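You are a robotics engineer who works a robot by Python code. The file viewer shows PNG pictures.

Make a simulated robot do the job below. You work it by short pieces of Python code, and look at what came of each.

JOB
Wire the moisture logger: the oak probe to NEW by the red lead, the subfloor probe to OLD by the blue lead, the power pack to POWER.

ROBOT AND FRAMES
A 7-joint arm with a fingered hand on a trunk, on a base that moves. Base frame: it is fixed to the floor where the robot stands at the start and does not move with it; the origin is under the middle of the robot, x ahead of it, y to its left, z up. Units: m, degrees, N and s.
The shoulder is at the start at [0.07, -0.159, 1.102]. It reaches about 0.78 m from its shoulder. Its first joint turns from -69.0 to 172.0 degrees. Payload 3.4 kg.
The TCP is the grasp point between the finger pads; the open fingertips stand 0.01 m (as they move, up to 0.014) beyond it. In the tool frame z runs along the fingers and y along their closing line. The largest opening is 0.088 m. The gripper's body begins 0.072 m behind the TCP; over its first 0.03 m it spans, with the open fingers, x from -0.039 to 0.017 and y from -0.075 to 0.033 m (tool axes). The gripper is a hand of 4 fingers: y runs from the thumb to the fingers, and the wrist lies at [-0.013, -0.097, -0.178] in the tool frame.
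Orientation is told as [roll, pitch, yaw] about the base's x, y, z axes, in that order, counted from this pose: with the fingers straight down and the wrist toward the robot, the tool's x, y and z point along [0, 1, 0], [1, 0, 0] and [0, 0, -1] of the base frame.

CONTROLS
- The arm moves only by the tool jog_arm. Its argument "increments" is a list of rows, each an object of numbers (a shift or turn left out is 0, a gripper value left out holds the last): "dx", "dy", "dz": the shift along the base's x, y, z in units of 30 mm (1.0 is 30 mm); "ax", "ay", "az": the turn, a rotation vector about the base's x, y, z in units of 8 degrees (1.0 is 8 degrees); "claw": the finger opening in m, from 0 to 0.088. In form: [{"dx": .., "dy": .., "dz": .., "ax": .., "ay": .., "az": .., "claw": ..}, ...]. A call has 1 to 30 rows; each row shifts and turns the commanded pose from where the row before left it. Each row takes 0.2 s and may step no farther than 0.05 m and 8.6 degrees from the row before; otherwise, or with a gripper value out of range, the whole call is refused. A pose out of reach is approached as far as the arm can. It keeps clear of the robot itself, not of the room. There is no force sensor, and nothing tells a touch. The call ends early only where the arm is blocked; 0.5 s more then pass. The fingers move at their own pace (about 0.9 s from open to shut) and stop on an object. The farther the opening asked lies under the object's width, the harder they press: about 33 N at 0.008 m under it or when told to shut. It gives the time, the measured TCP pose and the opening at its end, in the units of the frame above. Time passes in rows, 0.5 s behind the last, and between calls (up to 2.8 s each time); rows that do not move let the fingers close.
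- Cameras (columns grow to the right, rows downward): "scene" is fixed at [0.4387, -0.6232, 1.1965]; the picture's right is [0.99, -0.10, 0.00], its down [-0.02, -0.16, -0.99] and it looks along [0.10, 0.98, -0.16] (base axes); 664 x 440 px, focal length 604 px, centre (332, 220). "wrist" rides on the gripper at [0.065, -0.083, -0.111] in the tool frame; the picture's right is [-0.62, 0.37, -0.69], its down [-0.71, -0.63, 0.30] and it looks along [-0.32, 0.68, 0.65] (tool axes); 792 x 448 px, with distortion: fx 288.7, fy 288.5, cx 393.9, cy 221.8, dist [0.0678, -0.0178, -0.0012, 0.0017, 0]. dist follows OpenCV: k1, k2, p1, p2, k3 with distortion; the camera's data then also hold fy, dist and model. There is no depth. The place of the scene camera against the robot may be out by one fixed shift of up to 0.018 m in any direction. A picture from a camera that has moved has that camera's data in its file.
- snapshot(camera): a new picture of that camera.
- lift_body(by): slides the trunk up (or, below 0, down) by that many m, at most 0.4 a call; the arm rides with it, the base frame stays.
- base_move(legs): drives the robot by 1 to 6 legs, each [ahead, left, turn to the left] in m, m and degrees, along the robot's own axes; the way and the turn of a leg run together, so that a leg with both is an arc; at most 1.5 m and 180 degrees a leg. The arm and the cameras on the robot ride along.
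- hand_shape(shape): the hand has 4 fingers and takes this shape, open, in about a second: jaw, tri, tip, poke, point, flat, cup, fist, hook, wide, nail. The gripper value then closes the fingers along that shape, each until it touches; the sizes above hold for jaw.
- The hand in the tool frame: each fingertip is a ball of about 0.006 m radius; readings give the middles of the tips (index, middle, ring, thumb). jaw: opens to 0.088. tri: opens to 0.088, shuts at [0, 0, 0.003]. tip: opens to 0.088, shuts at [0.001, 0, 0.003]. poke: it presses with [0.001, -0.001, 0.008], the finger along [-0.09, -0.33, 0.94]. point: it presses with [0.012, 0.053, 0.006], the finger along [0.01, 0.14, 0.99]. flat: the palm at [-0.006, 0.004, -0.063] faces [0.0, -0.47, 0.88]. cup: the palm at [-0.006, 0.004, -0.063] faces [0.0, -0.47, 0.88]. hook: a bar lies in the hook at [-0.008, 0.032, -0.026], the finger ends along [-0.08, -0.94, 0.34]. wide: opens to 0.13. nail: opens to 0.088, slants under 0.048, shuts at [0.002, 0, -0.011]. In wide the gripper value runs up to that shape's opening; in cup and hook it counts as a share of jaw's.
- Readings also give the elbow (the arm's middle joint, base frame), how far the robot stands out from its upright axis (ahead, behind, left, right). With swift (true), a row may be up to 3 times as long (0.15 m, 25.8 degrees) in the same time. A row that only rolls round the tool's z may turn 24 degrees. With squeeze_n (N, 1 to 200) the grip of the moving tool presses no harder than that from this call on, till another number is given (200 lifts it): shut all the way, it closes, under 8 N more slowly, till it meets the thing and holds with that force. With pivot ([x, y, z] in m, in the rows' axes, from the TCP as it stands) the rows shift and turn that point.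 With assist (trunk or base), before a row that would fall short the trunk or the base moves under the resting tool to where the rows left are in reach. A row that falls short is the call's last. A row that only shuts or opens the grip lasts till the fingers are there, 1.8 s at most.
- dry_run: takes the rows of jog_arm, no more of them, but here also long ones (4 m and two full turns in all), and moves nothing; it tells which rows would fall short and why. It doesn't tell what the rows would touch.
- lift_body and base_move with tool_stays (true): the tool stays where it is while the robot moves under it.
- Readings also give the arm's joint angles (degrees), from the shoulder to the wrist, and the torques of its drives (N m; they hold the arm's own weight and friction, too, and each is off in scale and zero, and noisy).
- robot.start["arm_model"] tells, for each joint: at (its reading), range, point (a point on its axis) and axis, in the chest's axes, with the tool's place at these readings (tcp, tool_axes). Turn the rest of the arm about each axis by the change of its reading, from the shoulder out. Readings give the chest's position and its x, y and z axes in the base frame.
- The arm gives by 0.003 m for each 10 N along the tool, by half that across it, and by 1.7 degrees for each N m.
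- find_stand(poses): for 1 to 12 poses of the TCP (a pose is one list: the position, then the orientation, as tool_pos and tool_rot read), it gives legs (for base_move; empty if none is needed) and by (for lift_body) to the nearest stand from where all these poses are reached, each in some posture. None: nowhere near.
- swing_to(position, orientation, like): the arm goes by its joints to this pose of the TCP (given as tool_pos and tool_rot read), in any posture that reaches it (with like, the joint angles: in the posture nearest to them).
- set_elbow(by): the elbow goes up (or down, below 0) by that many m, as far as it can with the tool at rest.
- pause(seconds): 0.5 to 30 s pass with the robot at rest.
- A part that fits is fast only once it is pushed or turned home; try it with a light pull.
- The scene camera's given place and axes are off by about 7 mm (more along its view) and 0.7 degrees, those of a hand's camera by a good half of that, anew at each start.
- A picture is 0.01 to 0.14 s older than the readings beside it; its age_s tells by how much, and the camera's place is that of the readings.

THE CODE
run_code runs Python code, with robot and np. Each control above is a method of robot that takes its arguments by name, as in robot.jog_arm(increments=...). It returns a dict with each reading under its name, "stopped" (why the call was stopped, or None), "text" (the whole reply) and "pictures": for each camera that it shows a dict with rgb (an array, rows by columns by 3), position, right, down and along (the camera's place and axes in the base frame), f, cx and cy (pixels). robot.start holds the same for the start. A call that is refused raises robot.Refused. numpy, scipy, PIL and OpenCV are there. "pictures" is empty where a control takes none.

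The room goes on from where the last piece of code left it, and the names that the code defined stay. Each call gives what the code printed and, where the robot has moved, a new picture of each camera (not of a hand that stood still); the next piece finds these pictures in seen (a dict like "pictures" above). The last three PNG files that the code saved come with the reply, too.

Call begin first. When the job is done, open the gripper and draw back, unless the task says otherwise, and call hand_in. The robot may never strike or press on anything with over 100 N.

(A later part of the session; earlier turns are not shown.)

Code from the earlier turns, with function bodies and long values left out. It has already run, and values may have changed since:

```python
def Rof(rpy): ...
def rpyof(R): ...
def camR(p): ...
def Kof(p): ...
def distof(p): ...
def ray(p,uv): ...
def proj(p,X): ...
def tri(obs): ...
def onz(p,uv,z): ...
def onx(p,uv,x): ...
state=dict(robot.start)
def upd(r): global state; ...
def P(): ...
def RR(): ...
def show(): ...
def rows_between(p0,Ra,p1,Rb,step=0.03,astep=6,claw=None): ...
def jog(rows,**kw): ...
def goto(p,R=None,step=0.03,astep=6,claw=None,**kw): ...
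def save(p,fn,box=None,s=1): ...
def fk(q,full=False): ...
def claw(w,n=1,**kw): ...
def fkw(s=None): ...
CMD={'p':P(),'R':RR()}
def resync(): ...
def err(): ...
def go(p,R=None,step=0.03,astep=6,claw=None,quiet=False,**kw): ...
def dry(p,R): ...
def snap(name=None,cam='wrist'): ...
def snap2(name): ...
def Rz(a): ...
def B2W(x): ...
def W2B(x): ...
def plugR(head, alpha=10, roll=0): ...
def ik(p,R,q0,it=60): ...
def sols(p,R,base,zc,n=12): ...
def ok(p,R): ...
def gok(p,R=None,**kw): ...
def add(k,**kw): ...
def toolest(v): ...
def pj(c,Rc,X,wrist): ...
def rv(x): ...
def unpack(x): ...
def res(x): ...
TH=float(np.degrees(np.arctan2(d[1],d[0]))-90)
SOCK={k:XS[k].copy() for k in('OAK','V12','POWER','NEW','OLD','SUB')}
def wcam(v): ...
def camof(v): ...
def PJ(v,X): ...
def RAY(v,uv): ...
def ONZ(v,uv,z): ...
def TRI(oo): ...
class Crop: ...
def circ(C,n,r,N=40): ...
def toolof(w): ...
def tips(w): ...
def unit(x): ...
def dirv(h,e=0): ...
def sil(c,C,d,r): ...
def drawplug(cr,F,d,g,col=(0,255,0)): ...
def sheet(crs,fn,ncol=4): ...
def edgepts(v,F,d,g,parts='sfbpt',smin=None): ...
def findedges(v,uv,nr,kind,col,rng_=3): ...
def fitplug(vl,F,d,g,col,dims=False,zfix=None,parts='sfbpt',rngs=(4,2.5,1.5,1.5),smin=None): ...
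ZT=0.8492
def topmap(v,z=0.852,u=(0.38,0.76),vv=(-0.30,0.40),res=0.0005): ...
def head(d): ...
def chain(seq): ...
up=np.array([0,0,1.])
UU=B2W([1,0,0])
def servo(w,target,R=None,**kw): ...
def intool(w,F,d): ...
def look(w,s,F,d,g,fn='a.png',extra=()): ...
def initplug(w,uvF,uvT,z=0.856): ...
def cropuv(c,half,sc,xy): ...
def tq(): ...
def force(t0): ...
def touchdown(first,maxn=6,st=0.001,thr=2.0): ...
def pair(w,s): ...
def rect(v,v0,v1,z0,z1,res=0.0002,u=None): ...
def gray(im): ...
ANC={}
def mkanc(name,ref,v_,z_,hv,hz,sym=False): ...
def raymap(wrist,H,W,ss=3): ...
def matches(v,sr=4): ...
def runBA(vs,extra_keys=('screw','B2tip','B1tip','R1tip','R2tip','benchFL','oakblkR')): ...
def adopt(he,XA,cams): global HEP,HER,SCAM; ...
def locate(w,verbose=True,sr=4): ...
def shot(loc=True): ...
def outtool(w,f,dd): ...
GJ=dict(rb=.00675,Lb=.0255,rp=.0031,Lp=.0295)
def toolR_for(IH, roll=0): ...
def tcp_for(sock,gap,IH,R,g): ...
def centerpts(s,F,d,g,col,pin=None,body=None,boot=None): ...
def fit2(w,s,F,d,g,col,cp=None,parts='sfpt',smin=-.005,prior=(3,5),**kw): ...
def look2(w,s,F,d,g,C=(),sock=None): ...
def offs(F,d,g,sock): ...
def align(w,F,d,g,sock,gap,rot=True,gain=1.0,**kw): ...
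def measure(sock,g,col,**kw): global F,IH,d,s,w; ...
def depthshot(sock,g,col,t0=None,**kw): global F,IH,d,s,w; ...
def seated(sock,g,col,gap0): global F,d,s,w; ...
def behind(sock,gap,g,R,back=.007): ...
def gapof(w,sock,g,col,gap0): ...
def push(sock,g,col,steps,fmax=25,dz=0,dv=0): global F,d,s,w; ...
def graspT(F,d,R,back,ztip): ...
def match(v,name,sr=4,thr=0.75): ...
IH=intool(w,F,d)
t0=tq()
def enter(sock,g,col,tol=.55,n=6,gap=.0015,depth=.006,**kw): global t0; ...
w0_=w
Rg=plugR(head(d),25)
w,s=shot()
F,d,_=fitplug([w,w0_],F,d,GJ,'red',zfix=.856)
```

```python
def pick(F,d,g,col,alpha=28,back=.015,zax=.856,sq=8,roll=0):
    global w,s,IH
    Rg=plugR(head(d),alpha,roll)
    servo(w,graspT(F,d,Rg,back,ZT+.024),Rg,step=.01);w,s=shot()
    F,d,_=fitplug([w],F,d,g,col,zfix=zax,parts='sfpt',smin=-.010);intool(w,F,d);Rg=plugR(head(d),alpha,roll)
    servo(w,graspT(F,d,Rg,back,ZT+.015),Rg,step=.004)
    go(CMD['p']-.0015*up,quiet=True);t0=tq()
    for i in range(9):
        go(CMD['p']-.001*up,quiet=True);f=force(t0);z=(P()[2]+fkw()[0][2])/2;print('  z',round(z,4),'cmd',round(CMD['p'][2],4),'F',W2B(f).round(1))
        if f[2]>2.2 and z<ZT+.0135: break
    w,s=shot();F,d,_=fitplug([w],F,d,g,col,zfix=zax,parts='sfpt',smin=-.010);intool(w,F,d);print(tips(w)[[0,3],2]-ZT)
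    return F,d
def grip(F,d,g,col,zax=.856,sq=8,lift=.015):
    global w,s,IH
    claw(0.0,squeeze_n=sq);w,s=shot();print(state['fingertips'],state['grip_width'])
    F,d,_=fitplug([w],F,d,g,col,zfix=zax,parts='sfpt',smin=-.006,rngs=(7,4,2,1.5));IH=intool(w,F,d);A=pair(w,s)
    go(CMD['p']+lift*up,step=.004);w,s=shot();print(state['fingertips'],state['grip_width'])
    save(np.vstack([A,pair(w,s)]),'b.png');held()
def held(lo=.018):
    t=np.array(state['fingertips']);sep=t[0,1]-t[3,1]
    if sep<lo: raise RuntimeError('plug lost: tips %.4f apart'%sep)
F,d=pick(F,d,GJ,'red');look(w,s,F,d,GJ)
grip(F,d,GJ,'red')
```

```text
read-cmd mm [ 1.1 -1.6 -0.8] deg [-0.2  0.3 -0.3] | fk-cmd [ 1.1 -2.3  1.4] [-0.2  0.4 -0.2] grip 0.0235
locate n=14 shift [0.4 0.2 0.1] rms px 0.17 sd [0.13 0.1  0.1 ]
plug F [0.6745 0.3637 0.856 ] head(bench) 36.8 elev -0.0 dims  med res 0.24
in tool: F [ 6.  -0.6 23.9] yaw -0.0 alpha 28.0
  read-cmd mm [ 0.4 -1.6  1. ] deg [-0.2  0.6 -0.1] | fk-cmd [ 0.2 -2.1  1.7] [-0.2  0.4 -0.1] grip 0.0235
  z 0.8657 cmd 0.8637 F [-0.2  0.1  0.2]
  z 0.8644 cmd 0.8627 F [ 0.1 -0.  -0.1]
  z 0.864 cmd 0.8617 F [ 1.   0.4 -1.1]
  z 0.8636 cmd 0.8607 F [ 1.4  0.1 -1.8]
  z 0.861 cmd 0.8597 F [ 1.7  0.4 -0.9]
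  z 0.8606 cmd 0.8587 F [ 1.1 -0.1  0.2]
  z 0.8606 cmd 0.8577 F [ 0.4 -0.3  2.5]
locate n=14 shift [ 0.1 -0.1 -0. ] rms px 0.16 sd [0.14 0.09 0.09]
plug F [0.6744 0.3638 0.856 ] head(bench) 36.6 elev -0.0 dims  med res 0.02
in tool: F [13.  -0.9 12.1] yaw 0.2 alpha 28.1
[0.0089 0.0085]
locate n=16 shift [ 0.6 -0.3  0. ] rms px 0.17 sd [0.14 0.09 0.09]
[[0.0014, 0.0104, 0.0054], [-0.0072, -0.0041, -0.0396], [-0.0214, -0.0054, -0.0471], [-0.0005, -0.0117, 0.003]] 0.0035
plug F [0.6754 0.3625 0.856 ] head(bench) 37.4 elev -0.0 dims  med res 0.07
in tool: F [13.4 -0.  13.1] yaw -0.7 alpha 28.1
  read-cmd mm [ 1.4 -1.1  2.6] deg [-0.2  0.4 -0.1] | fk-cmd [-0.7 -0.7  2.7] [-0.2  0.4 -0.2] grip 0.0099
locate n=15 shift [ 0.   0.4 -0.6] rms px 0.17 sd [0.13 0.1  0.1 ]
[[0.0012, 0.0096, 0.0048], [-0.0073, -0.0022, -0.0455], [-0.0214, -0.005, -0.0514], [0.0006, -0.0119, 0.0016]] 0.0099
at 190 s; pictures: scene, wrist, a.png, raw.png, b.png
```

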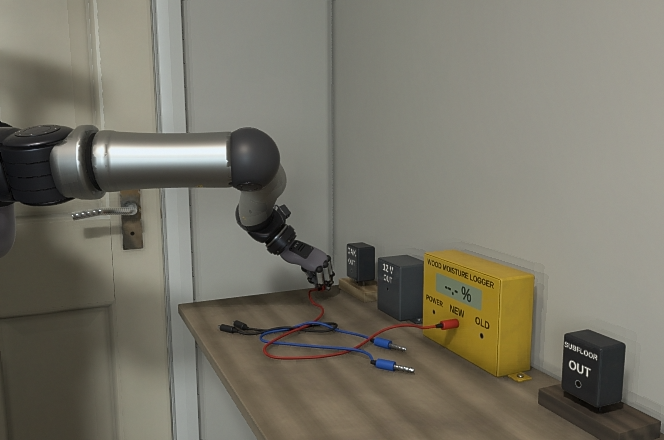

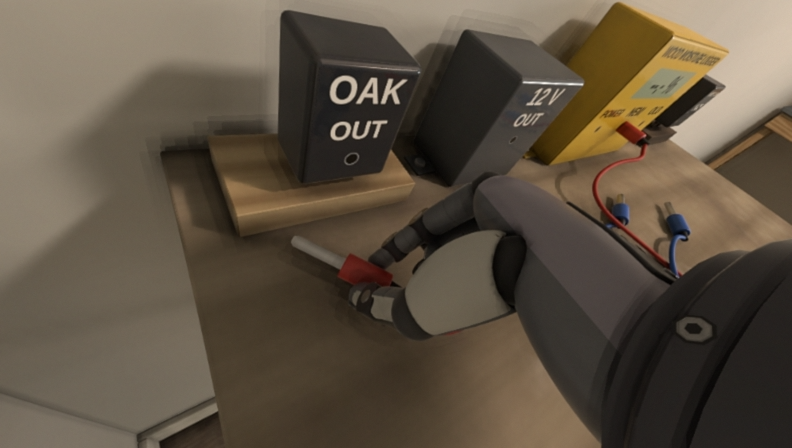

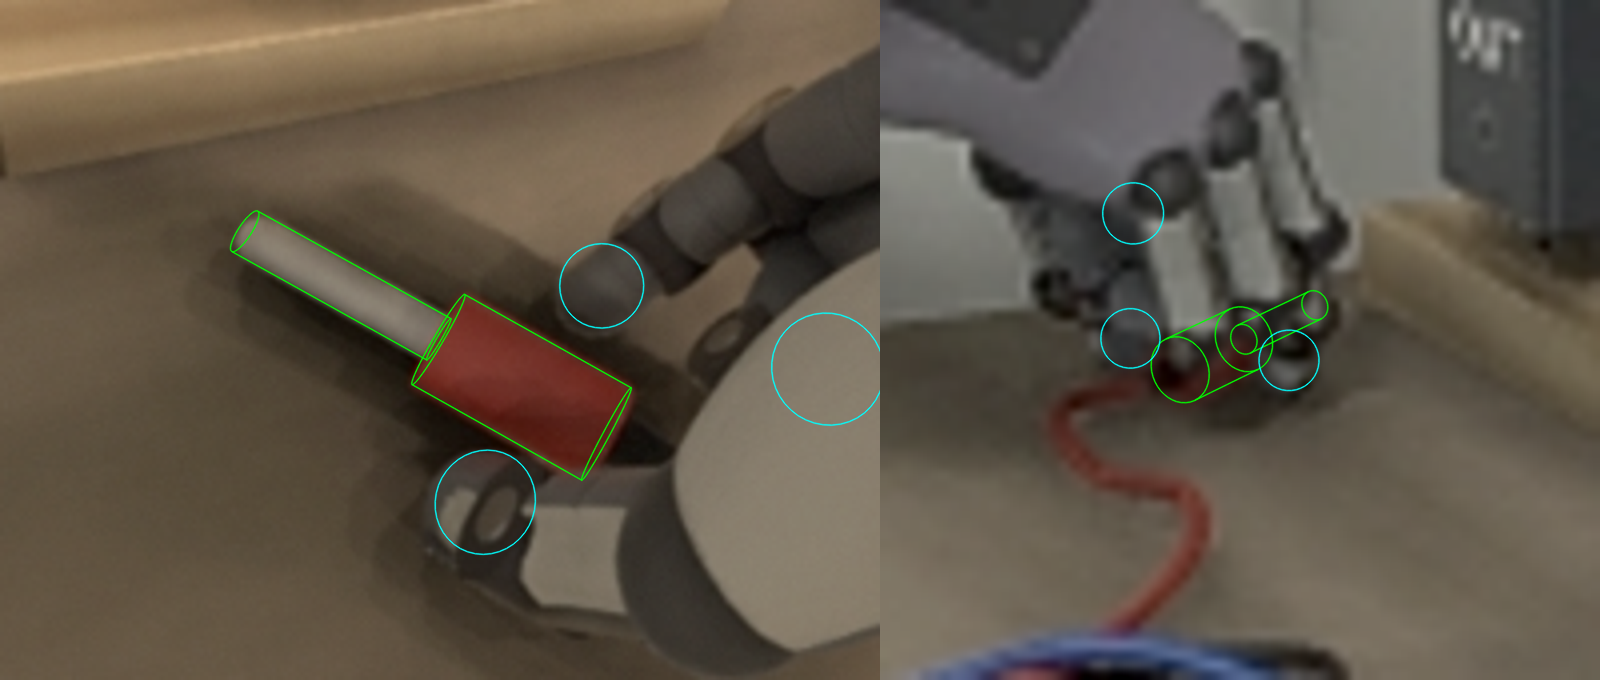

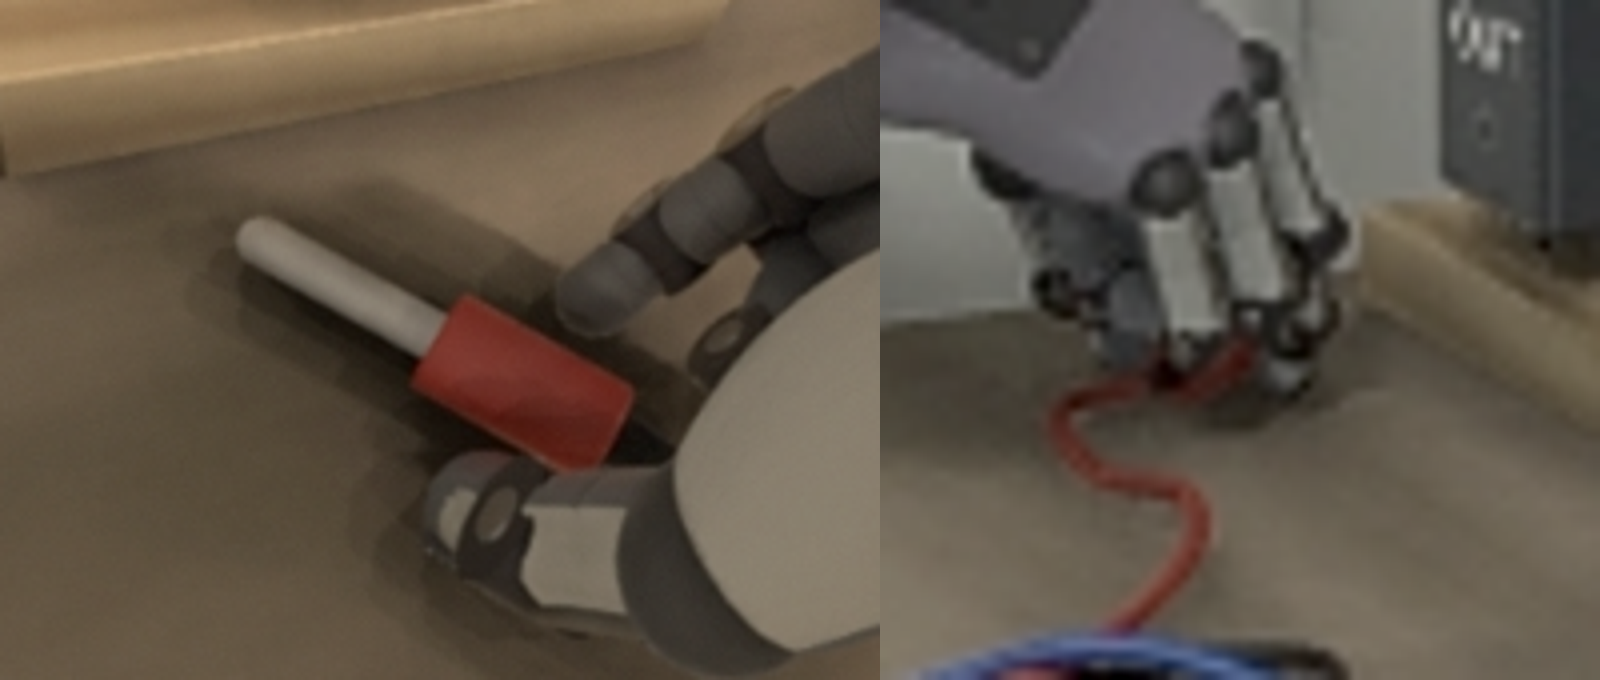

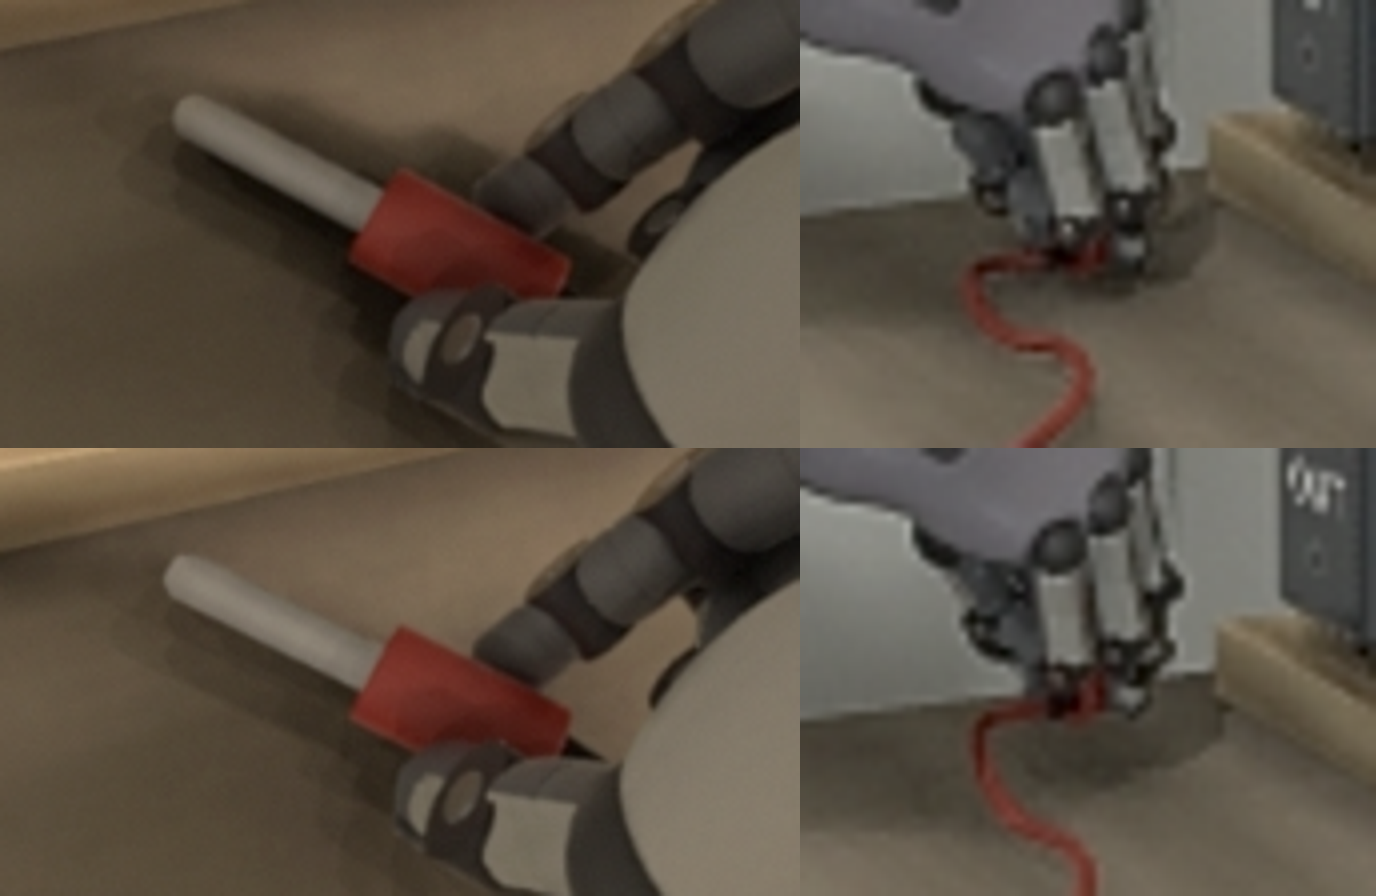

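```python
def measure(sock,g,col,**kw):
    global IH,F,d,w,s
    held(g.get('lo',.018));w,s=shot();F,d=outtool(w,*IH)
    if kw.pop('coarse',False): F,d,_=fitplug([w],F,d,g,col,parts='sfpt',smin=-.006,rngs=(6,4,2))
    F,d,C=fit2(w,s,F,d,g,col,**kw);IH=intool(w,F,d);e=offs(F,d,g,sock);look2(w,s,F,d,g,C,sock)
    if len(C)<2: raise RuntimeError('plug not seen')
    return e
F,d=outtool(w,*IH);F,d,_=fitplug([w],F,d,GJ,'red',parts='sfpt',smin=-.006,rngs=(5,3,2));IH=intool(w,F,d)
Ri=toolR_for(IH);gok(tcp_for('OAK',.02,IH,Ri,GJ),Ri,step=.007,astep=5)
e=measure('OAK',GJ,'red',coarse=True);align(w,F,d,GJ,'OAK',.004)
if enter('OAK',GJ,'red'):
    go(CMD['p']+.006*UU,step=.002);depthshot('OAK',GJ,'red',t0)
```

```text
plug F [0.6735 0.3655 0.8701] head(bench) 40.0 elev 0.0 dims  med res 0.17
in tool: F [13.2 -2.  11.6] yaw -3.3 alpha 28.0
  read-cmd mm [ 1.5 -1.2  0.6] deg [ 0.2  0.4 -0.1] | fk-cmd [-0.3 -1.8  2.5] [ 0.2  0.3 -0.2] grip 0.0086
locate n=9 shift [ 0.1 -0.4 -0. ] rms px 0.3 sd [0.09 0.12 0.17]
plug F [0.671  0.3446 0.9039] head(bench) -0.5 elev 4.9 dims  med res 0.26
fit F [0.671  0.3424 0.9002] head -2.1 elev 2.6 scene res [('p', 0.4), ('p', 0.7), ('p', 0.4), ('p', -0.6), ('p', -0.3), ('p', 0.0), ('b', 0.2), ('b', 1.5), ('k', -0.2), ('k', -0.5)]
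in tool: F [13.8 -0.8 12. ] yaw -1.4 alpha 25.1
tip-socket mm (u,v,z) [-19.72  -4.63   2.2 ]
  read-cmd mm [ 1.6 -2.8  0.8] deg [-0.1  0.3 -0.1] | fk-cmd [-0.7 -1.9  1.8] [0.1 0.1 0. ] grip 0.0085
locate n=6 shift [ 0.2 -0.1 -0.4] rms px 0.11 sd [0.08 0.16 0.19]
fit F [0.6867 0.3457 0.8992] head 1.1 elev 1.1 scene res [('p', -0.1), ('p', -0.4), ('p', -0.1), ('p', 0.3), ('p', 0.3), ('p', -2.0), ('b', 0.5), ('b', 1.0), ('k', -0.3), ('k', -0.6)]
in tool: F [14.  -1.5 11.5] yaw -2.3 alpha 24.1
tip-socket mm (u,v,z) [-4.    0.42  0.34]
   grip 0.0085
  read-cmd mm [ 0.8 -1.9  0.9] deg [ 0.   0.3 -0.1] | fk-cmd [-0.3 -1.5  2.2] [ 0.2  0.1 -0. ] grip 0.0085
locate n=4 shift [ 0.3 -0.3 -0.4] rms px 0.06 sd [0.09 0.19 0.21]
fit F [0.6894 0.3464 0.8993] head 1.6 elev 1.7 scene res [('p', -0.1), ('p', 0.3), ('p', 0.6), ('p', -0.4), ('p', -1.0), ('p', -0.4), ('b', 0.2), ('b', 1.1), ('k', -0.2), ('k', -0.5)]
in tool: F [14.  -1.6 11.5] yaw -2.9 alpha 23.6
tip-socket mm (u,v,z) [-1.29  1.32  0.73]
   grip 0.0085
  read-cmd mm [ 2.4 -1.7  0.8] deg [ 0.   0.3 -0.1] | fk-cmd [ 0.5 -1.5  2.3] [ 0.1  0.2 -0. ] grip 0.0085
locate n=5 shift [ 0.2 -0.  -0.4] rms px 0.16 sd [0.09 0.18 0.21]
fit F [0.69   0.3456 0.8992] head 1.7 elev 1.7 scene res [('p', -0.1), ('p', 0.2), ('p', 0.8), ('p', 0.5), ('p', -0.5), ('p', -0.3), ('b', 0.3), ('b', 0.9), ('k', -0.5), ('k', -0.8)]
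in tool: F [14.1 -1.6 11.5] yaw -2.9 alpha 23.5
tip-socket mm (u,v,z) [-0.67  0.55  0.71]
   grip 0.0085
  read-cmd mm [ 1.6 -1.2  2.4] deg [ 0.   0.3 -0.1] | fk-cmd [ 0.1 -0.7  3.1] [0.2 0.1 0.1] grip 0.0085
locate n=4 shift [ 0.3 -0.1 -0.5] rms px 0.05 sd [0.09 0.18 0.21]
fit F [0.6891 0.3452 0.899 ] head 1.0 elev 0.9 scene res [('p', -0.7), ('p', -0.7), ('p', -0.1), ('p', -0.1), ('p', 0.1), ('p', 0.6), ('b', 0.6), ('b', 1.1), ('k', -0.2), ('k', -0.5)]
in tool: F [13.9 -1.4 11.6] yaw -2.2 alpha 24.4
tip-socket mm (u,v,z) [-1.62 -0.23  0.06]
   grip 0.0085
  read-cmd mm [ 2.6 -1.6  2.1] deg [ 0.   0.3 -0.1] | fk-cmd [ 0.3 -1.1  3. ] [ 0.1  0.2 -0. ] grip 0.0085
locate n=4 shift [ 0.2 -0.1 -0. ] rms px 0.05 sd [0.08 0.2  0.23]
fit F [0.6971 0.3457 0.8992] head 0.7 elev -0.1 scene res [('b', 0.6), ('b', 1.1), ('k', -0.5), ('k', -0.4)]
in tool: F [13.8 -1.4 11.9] yaw -1.9 alpha 25.3
body front - socket mm [-23.1  -0.2  -0.1] force [-1.  -0.3  1.3] tips [0.0012, 0.0096, 0.0048] [0.0004, -0.0123, 0.0031]
  read-cmd mm [ 1.9 -0.4  1.8] deg [ 0.   0.3 -0.1] | fk-cmd [-1.1 -1.5  3. ] [ 0.1  0.2 -0. ] grip 0.0086
locate n=4 shift [-0.3 -0.1 -0. ] rms px 0.06 sd [0.08 0.22 0.24]
fit F [0.7005 0.345  0.8986] head 0.4 elev -0.9 scene res [('b', 0.2), ('b', 0.8), ('k', -0.2), ('k', -0.5)]
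in tool: F [12.8 -0.7 12.1] yaw -1.7 alpha 26.0
body front - socket mm [-19.7  -0.9  -0.7] force [-3.  -0.4  1.6] tips [0.0012, 0.0096, 0.0048] [0.0005, -0.0115, 0.0016]
at 199 s; pictures: scene, wrist, a.png
```

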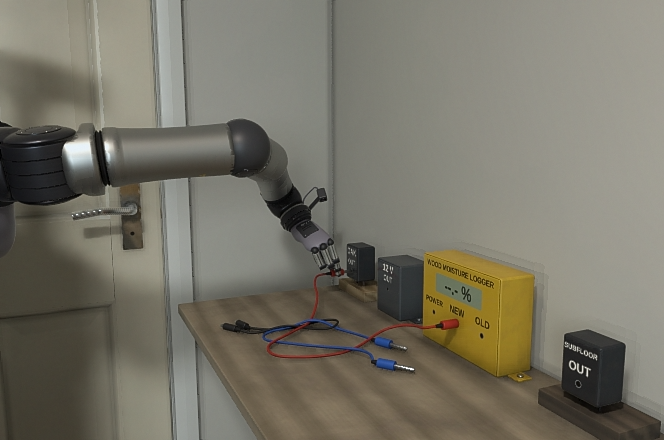

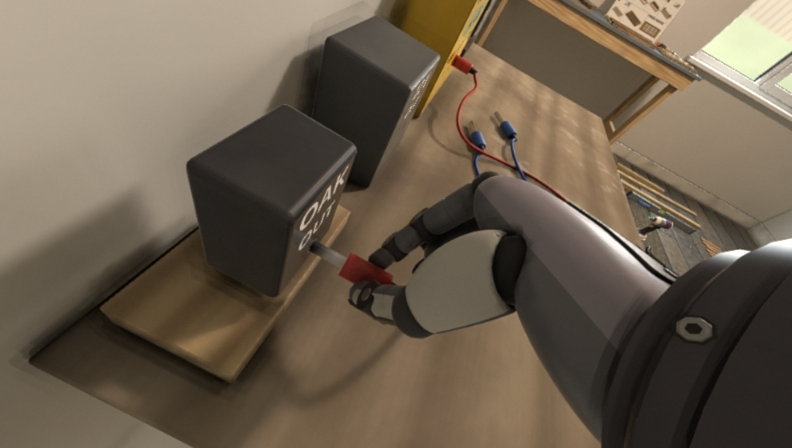

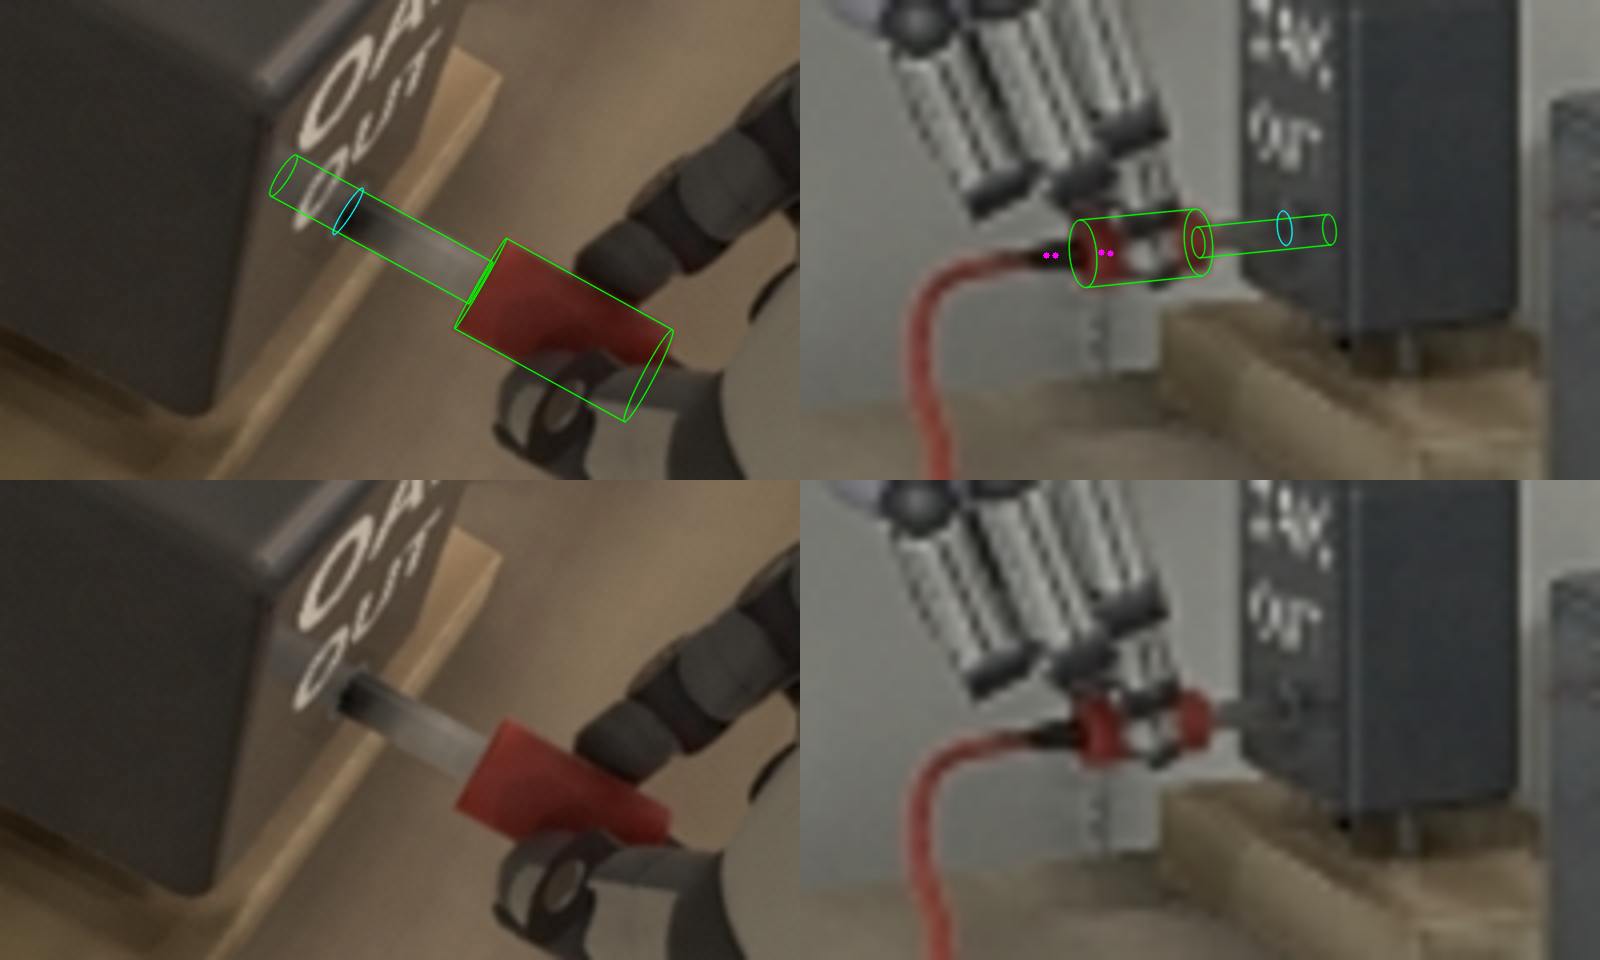

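```python
go(CMD['p']+B2W([.007,.0003,-.0005]),step=.002);depthshot('OAK',GJ,'red',t0)
def rehold(sock,g,col,alpha=45,sq=15,back=.007,op=.024):
    global w,s,F,d,t0
    Rp=plugR(TH,alpha)
    go(CMD['p']-.002*UU,quiet=True);claw(op);w,s=shot();gp=gapof(w,sock,g,col,0);print('gap after release',gp)
    T=behind(sock,gp,g,Rp,back)
    go(CMD['p']+.014*up-.003*UU,step=.006,quiet=True);w,s=shot(False);locate(w,False);ok(T+.012*up,Rp)
    servo(w,T+.014*up,Rp,step=.006,astep=4);w,s=shot();gp=gapof(w,sock,g,col,0);print('gap',gp);T=behind(sock,gp,g,Rp,back)
    servo(w,T,Rp,step=.003);w,s=shot();e=W2B(toolof(w)[0]-T);print(e*1e3)
    if np.abs(e[1:]).max()>.0008: servo(w,T,step=.003)
    t0=tq();claw(0.0,squeeze_n=sq);w,s=shot();F=SOCK[sock]-gp*UU;d=UU
    print(state['fingertips'],W2B(force(t0)),[W2B(t-F)*1e3 for t in tips(w)[[0,3]]]);look2(w,s,F,d,g,(),sock)
rehold('OAK',GJ,'red')
```

```text
read-cmd mm [ 1.1 -1.2  2.4] deg [0.3 0.4 0.2] | fk-cmd [-1.6 -1.3  3.5] [ 0.2  0.3 -0. ] grip 0.0085
locate n=3 shift [-0.1  0.4  0.2] rms px 0.07 sd [0.08 0.27 0.31]
fit F [0.707  0.3457 0.8987] head 0.9 elev 1.0 scene res [('b', 0.6), ('b', 0.8), ('k', -0.2), ('k', -0.5)]
in tool: F [12.8 -0.3 12.1] yaw -2.0 alpha 24.1
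body front - socket mm [-13.2  -0.3  -0.7] force [-4.4 -0.5  1.2] tips [-0.0004, 0.0103, 0.0043] [0.0005, -0.0109, 0.0014]
locate n=3 shift [ 0.1 -0.  -0.1] rms px 0.08 sd [0.09 0.28 0.33]
gap after release 0.015000000000000001
  read-cmd mm [ 1.2 -0.4 -0. ] deg [ 0.3  0.5 -0.2] | fk-cmd [-0.  -0.1  0.8] [ 0.3  0.5 -0.2] grip 0.0242
locate n=12 shift [ 0.6 -0.2  0.4] rms px 0.3 sd [0.14 0.14 0.19]
gap 0.015000000000000001
  read-cmd mm [ 0.5 -2.4  3.3] deg [0.4 0.4 0.1] | fk-cmd [-0.2 -0.9  2.3] [ 0.4  0.2 -0.1] grip 0.0242
locate n=12 shift [ 0.5  0.2 -0.1] rms px 0.26 sd [0.16 0.15 0.18]
[-0.8278 -0.4634  1.505 ]
  read-cmd mm [ 0.2 -1.8  0.7] deg [0.4 0.4 0.1] | fk-cmd [-0.5 -0.5  2. ] [ 0.5  0.2 -0.1] grip 0.0242
locate n=12 shift [ 0.2 -0.3 -0.1] rms px 0.29 sd [0.16 0.15 0.17]
[[0.0025, 0.0047, 0.0038], [-0.0067, -0.0025, -0.0429], [-0.022, -0.0063, -0.0491], [-0.0011, -0.0091, 0.0027]] [-0.2941 -1.0067 -1.2932] [array([-31.5806,  -7.1955,   1.7639]), array([-34.9147,   6.6007,  -0.0136])]
at 210 s; pictures: scene, wrist, a.png
```

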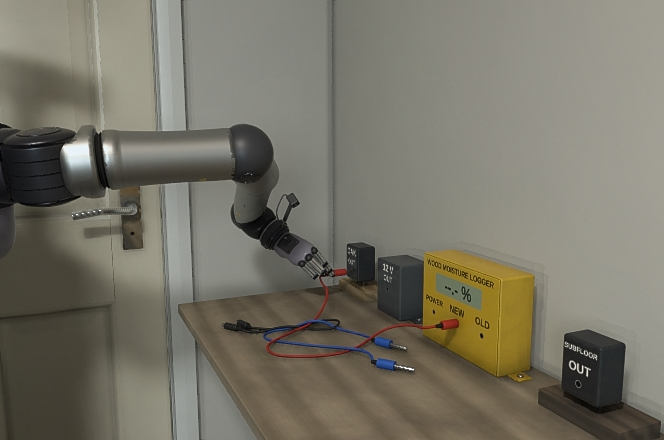

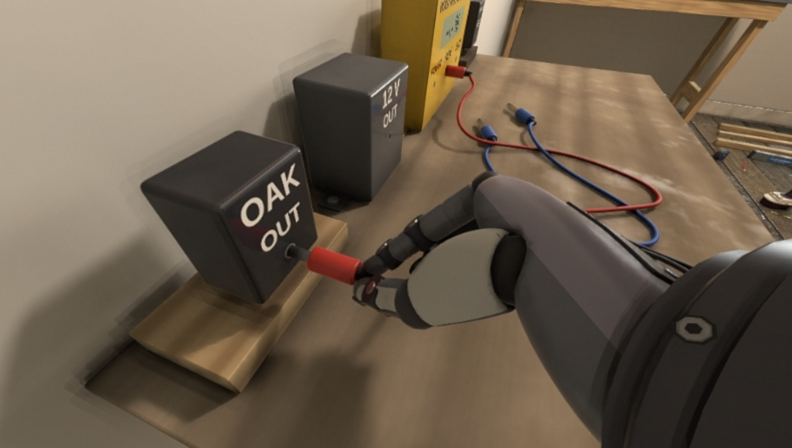

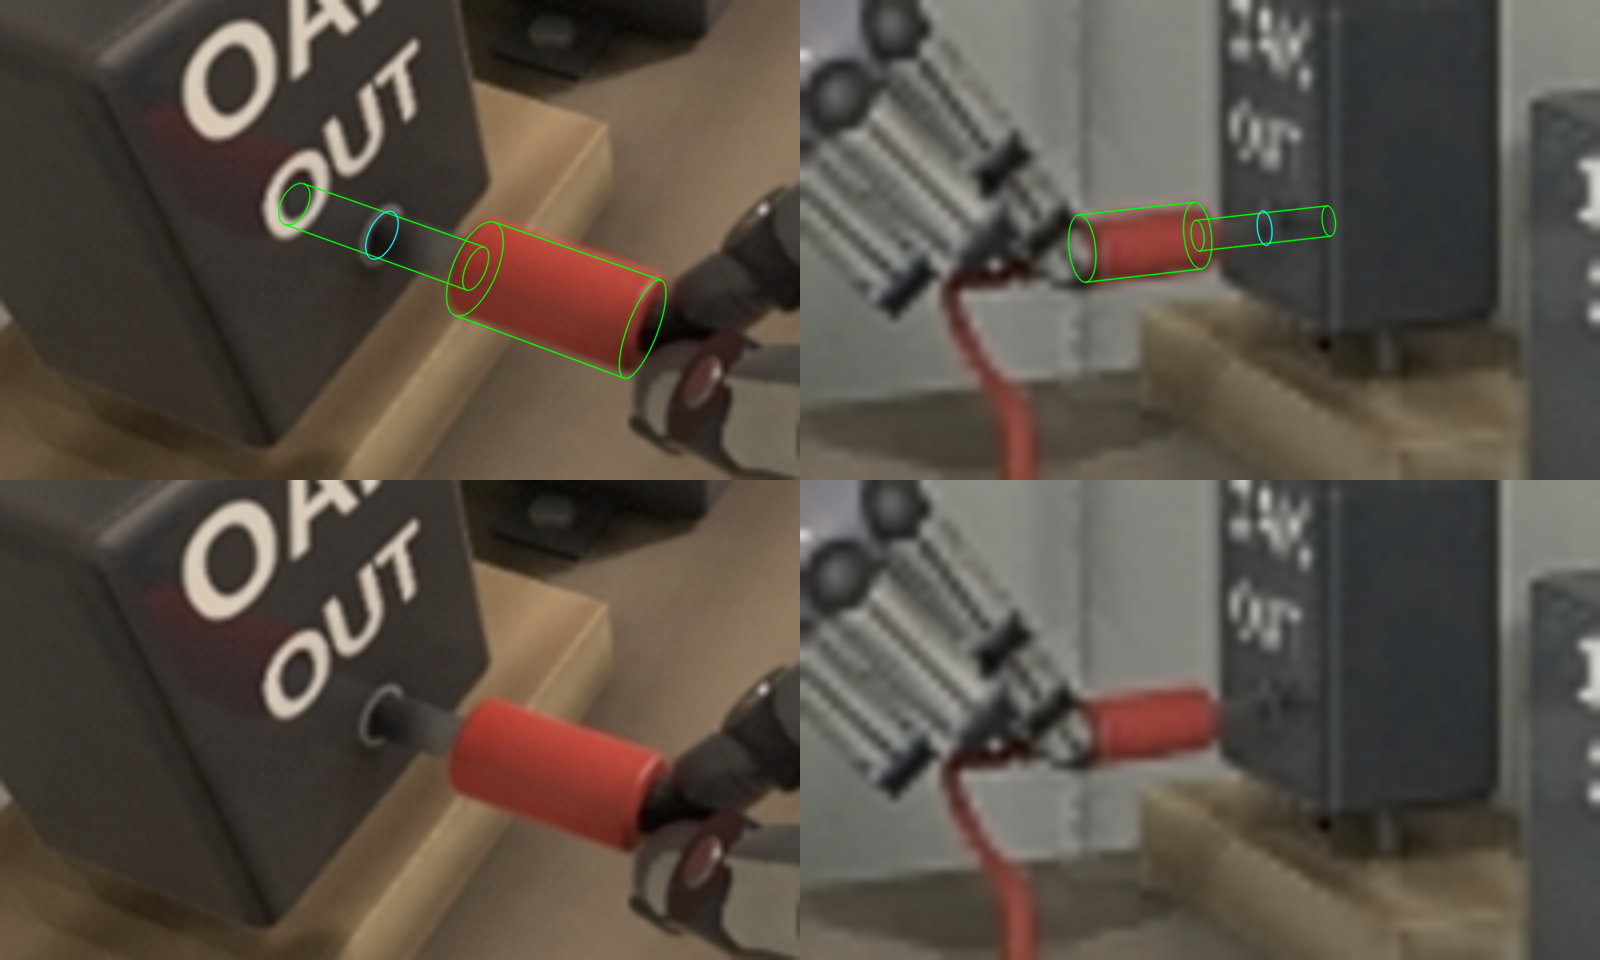

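```python
def home(sock,g,col,anchor,fmax=27,fseat=17,st=.003,n=14,dz=0):
    global w,s,F,d
    for i in range(n):
        go(CMD['p']+B2W([st,0,dz]),step=.001,quiet=True);w,s=shot(False);locate(w,False);f=W2B(force(t0));gp=gapof(w,sock,g,col,0)
        m=match(s,anchor,2);mv=None if m is None else np.round(m[0]-PJ(s,ANC[anchor]['X'])[0],1)
        print('gap %.1f'%(gp*1e3),'force',f.round(1),'tcp',(W2B(toolof(w)[0]-SOCK[sock])*1e3).round(1),'box px',mv,'tips',state['fingertips'][0],state['fingertips'][3])
        if -f[0]>fmax or (gp<.0007 and -f[0]>fseat) or (mv is not None and np.abs(mv).max()>1): break
    F=SOCK[sock]-gp*UU;d=UU;look2(w,s,F,d,g,(),sock)
home('OAK',GJ,'red','tOAK',dz=-.0001)
```

```text
gap 13.0 force [-3.7 -1.1  0.4] tcp [-48.9  -2.7   2.8] box px [ 0.2 -0. ] tips [0.0025, 0.0047, 0.0038] [-0.0011, -0.0091, 0.0027]
gap 12.5 force [-6.8 -0.   0.4] tcp [-48.   -2.9   3.4] box px [ 0.2 -0. ] tips [0.0025, 0.0047, 0.0038] [-0.003, -0.009, 0.0026]
gap 11.8 force [-8.8 -0.4  0.6] tcp [-46.6  -3.    3.3] box px [ 0.2 -0. ] tips [0.0016, 0.0038, 0.0038] [-0.0027, -0.0091, 0.0033]
gap 10.8 force [-11.4  -0.2   2.1] tcp [-44.7  -3.3   3.8] box px [ 0.2 -0. ] tips [0.0016, 0.0038, 0.0038] [-0.0038, -0.0093, 0.003]
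gap 9.8 force [-13.   -0.6   2.6] tcp [-42.9  -3.1   4.4] box px [ 0.2 -0.1] tips [0.0017, 0.0026, 0.003] [-0.0049, -0.0084, 0.0028]
gap 7.0 force [-14.6  -0.8   3.3] tcp [-39.6  -3.3   4.7] box px [ 0.2 -0.1] tips [0.0017, 0.0026, 0.003] [-0.0057, -0.0089, 0.0034]
gap 2.8 force [-13.9  -1.1   3.6] tcp [-35.6  -3.7   5. ] box px [ 0.2 -0.1] tips [0.0017, 0.0026, 0.003] [-0.0058, -0.0102, 0.0033]
gap -0.2 force [-13.4  -1.5   3.5] tcp [-32.7  -3.7   5. ] box px [ 0.2 -0.1] tips [0.0017, 0.0026, 0.003] [-0.0058, -0.0102, 0.0033]
gap -1.0 force [-16.5  -0.6   3. ] tcp [-31.7  -3.9   5. ] box px [ 0.1 -0.1] tips [0.0023, 0.0013, 0.0027] [-0.0058, -0.0102, 0.0033]
gap -0.8 force [-21.5  -0.6   1.7] tcp [-31.1  -3.9   5.2] box px [ 0.1 -0.1] tips [0.0023, 0.0013, 0.0027] [-0.0058, -0.0102, 0.0033]
at 220 s; pictures: scene, wrist, a.png
```

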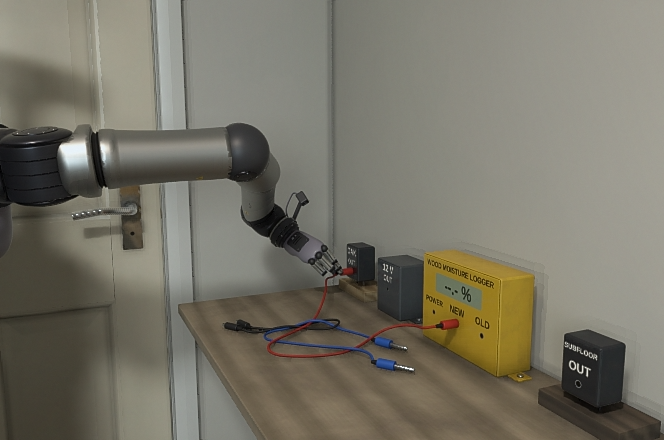

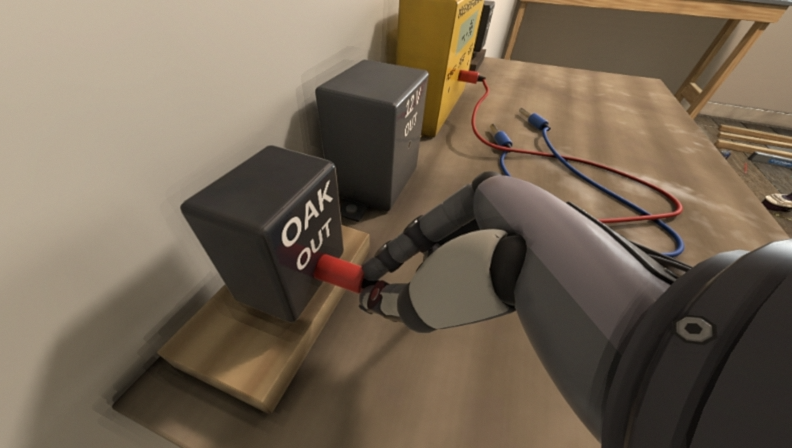

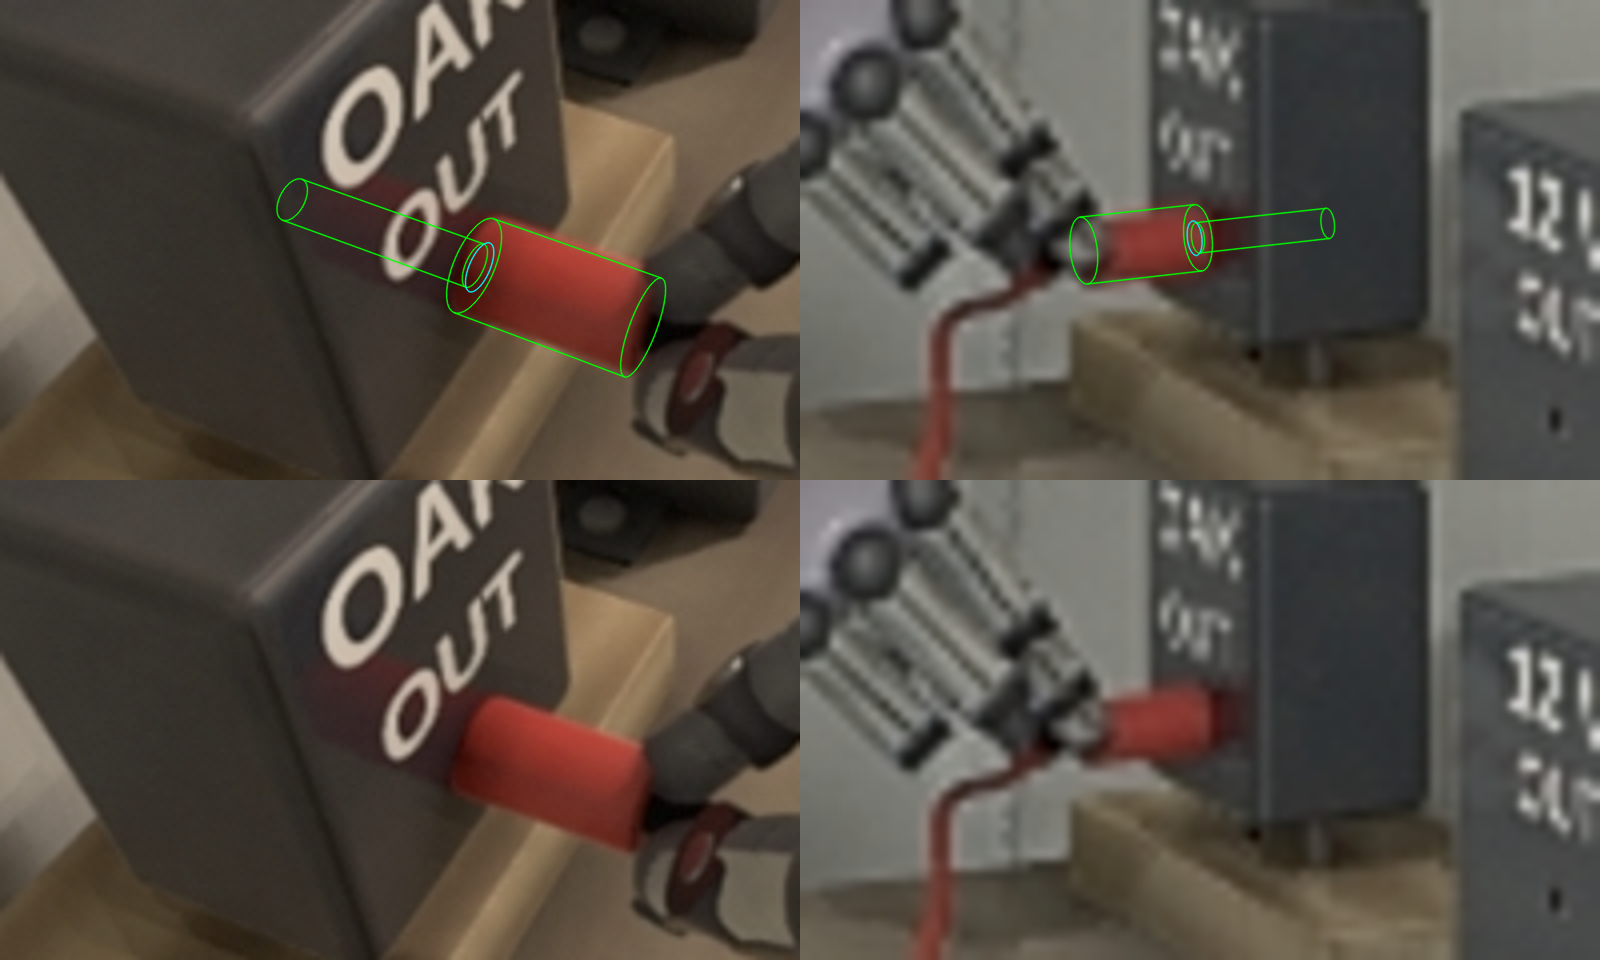

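```python
push('OAK',GJ,'red',[-.009,-.004])
claw(0.024);gok(CMD['p']+.035*up-.012*UU,step=.008);w,s=shot();print('gap',gapof(w,'OAK',GJ,'red',0));look2(w,s,SOCK['OAK'],UU,GJ,(),'OAK');ANC.pop('OAK')
gok(B2W([.60,.15,1.0]),plugR(TH+40,25),step=.025)
gok(B2W([.58,-.02,1.02]),plugR(TH+90,12),step=.025);w,s=shot();show();wo=w;save(topmap(w,u=(.38,.76),vv=(-.2,.40),res=.0004),'b.png')
```

```text
gap -0.8 force [-3.1  1.3  3.3] tcp [-32.4  -4.3   4.4] tips [0.0023, 0.0013, 0.0027] [-0.0052, -0.0098, 0.0032]
gap -0.5 force [3.4 1.  3.1] tcp [-33.7  -4.2   4.2] tips [0.0023, 0.0013, 0.0027] [-0.0044, -0.0091, 0.0038]
  read-cmd mm [ 0.4 -4.3  2.1] deg [ 0.   0.4 -0.2] | fk-cmd [-1.6 -2.7  2.9] [ 0.   0.3 -0.2] grip 0.0232
locate n=12 shift [-0.1  0.3 -0.1] rms px 0.24 sd [0.14 0.13 0.22]
gap -0.001
  read-cmd mm [-0.2 -5.1  1.5] deg [-0.1 -0.  -0.2] | fk-cmd [-1.4 -5.4  2. ] [-0.1  0.  -0.2] grip 0.0232
  read-cmd mm [ 0.7 -4.8  1.8] deg [-0.1  0.3 -0.4] | fk-cmd [-1.  -3.5  2.8] [-0.   0.1 -0.4] grip 0.0232
locate n=9 shift [ 0.2  0.2 -0.1] rms px 0.05 sd [0.2  0.14 0.2 ]
t 232.2 pos [0.5568, 0.1613, 1.0218] rot [12.0, 0.3, 18.2] grip 0.0232 q [114.0, 142.4, 102.5, 98.8, 80.6, 81.1, -170.9] base [-0.0689, 0.2395, 72.1] chest [-0.0685, 0.2359, 1.1377] elbow [0.2263, 0.0139, 1.063]
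at 232 s; pictures: scene, wrist, a.png, b.png
```

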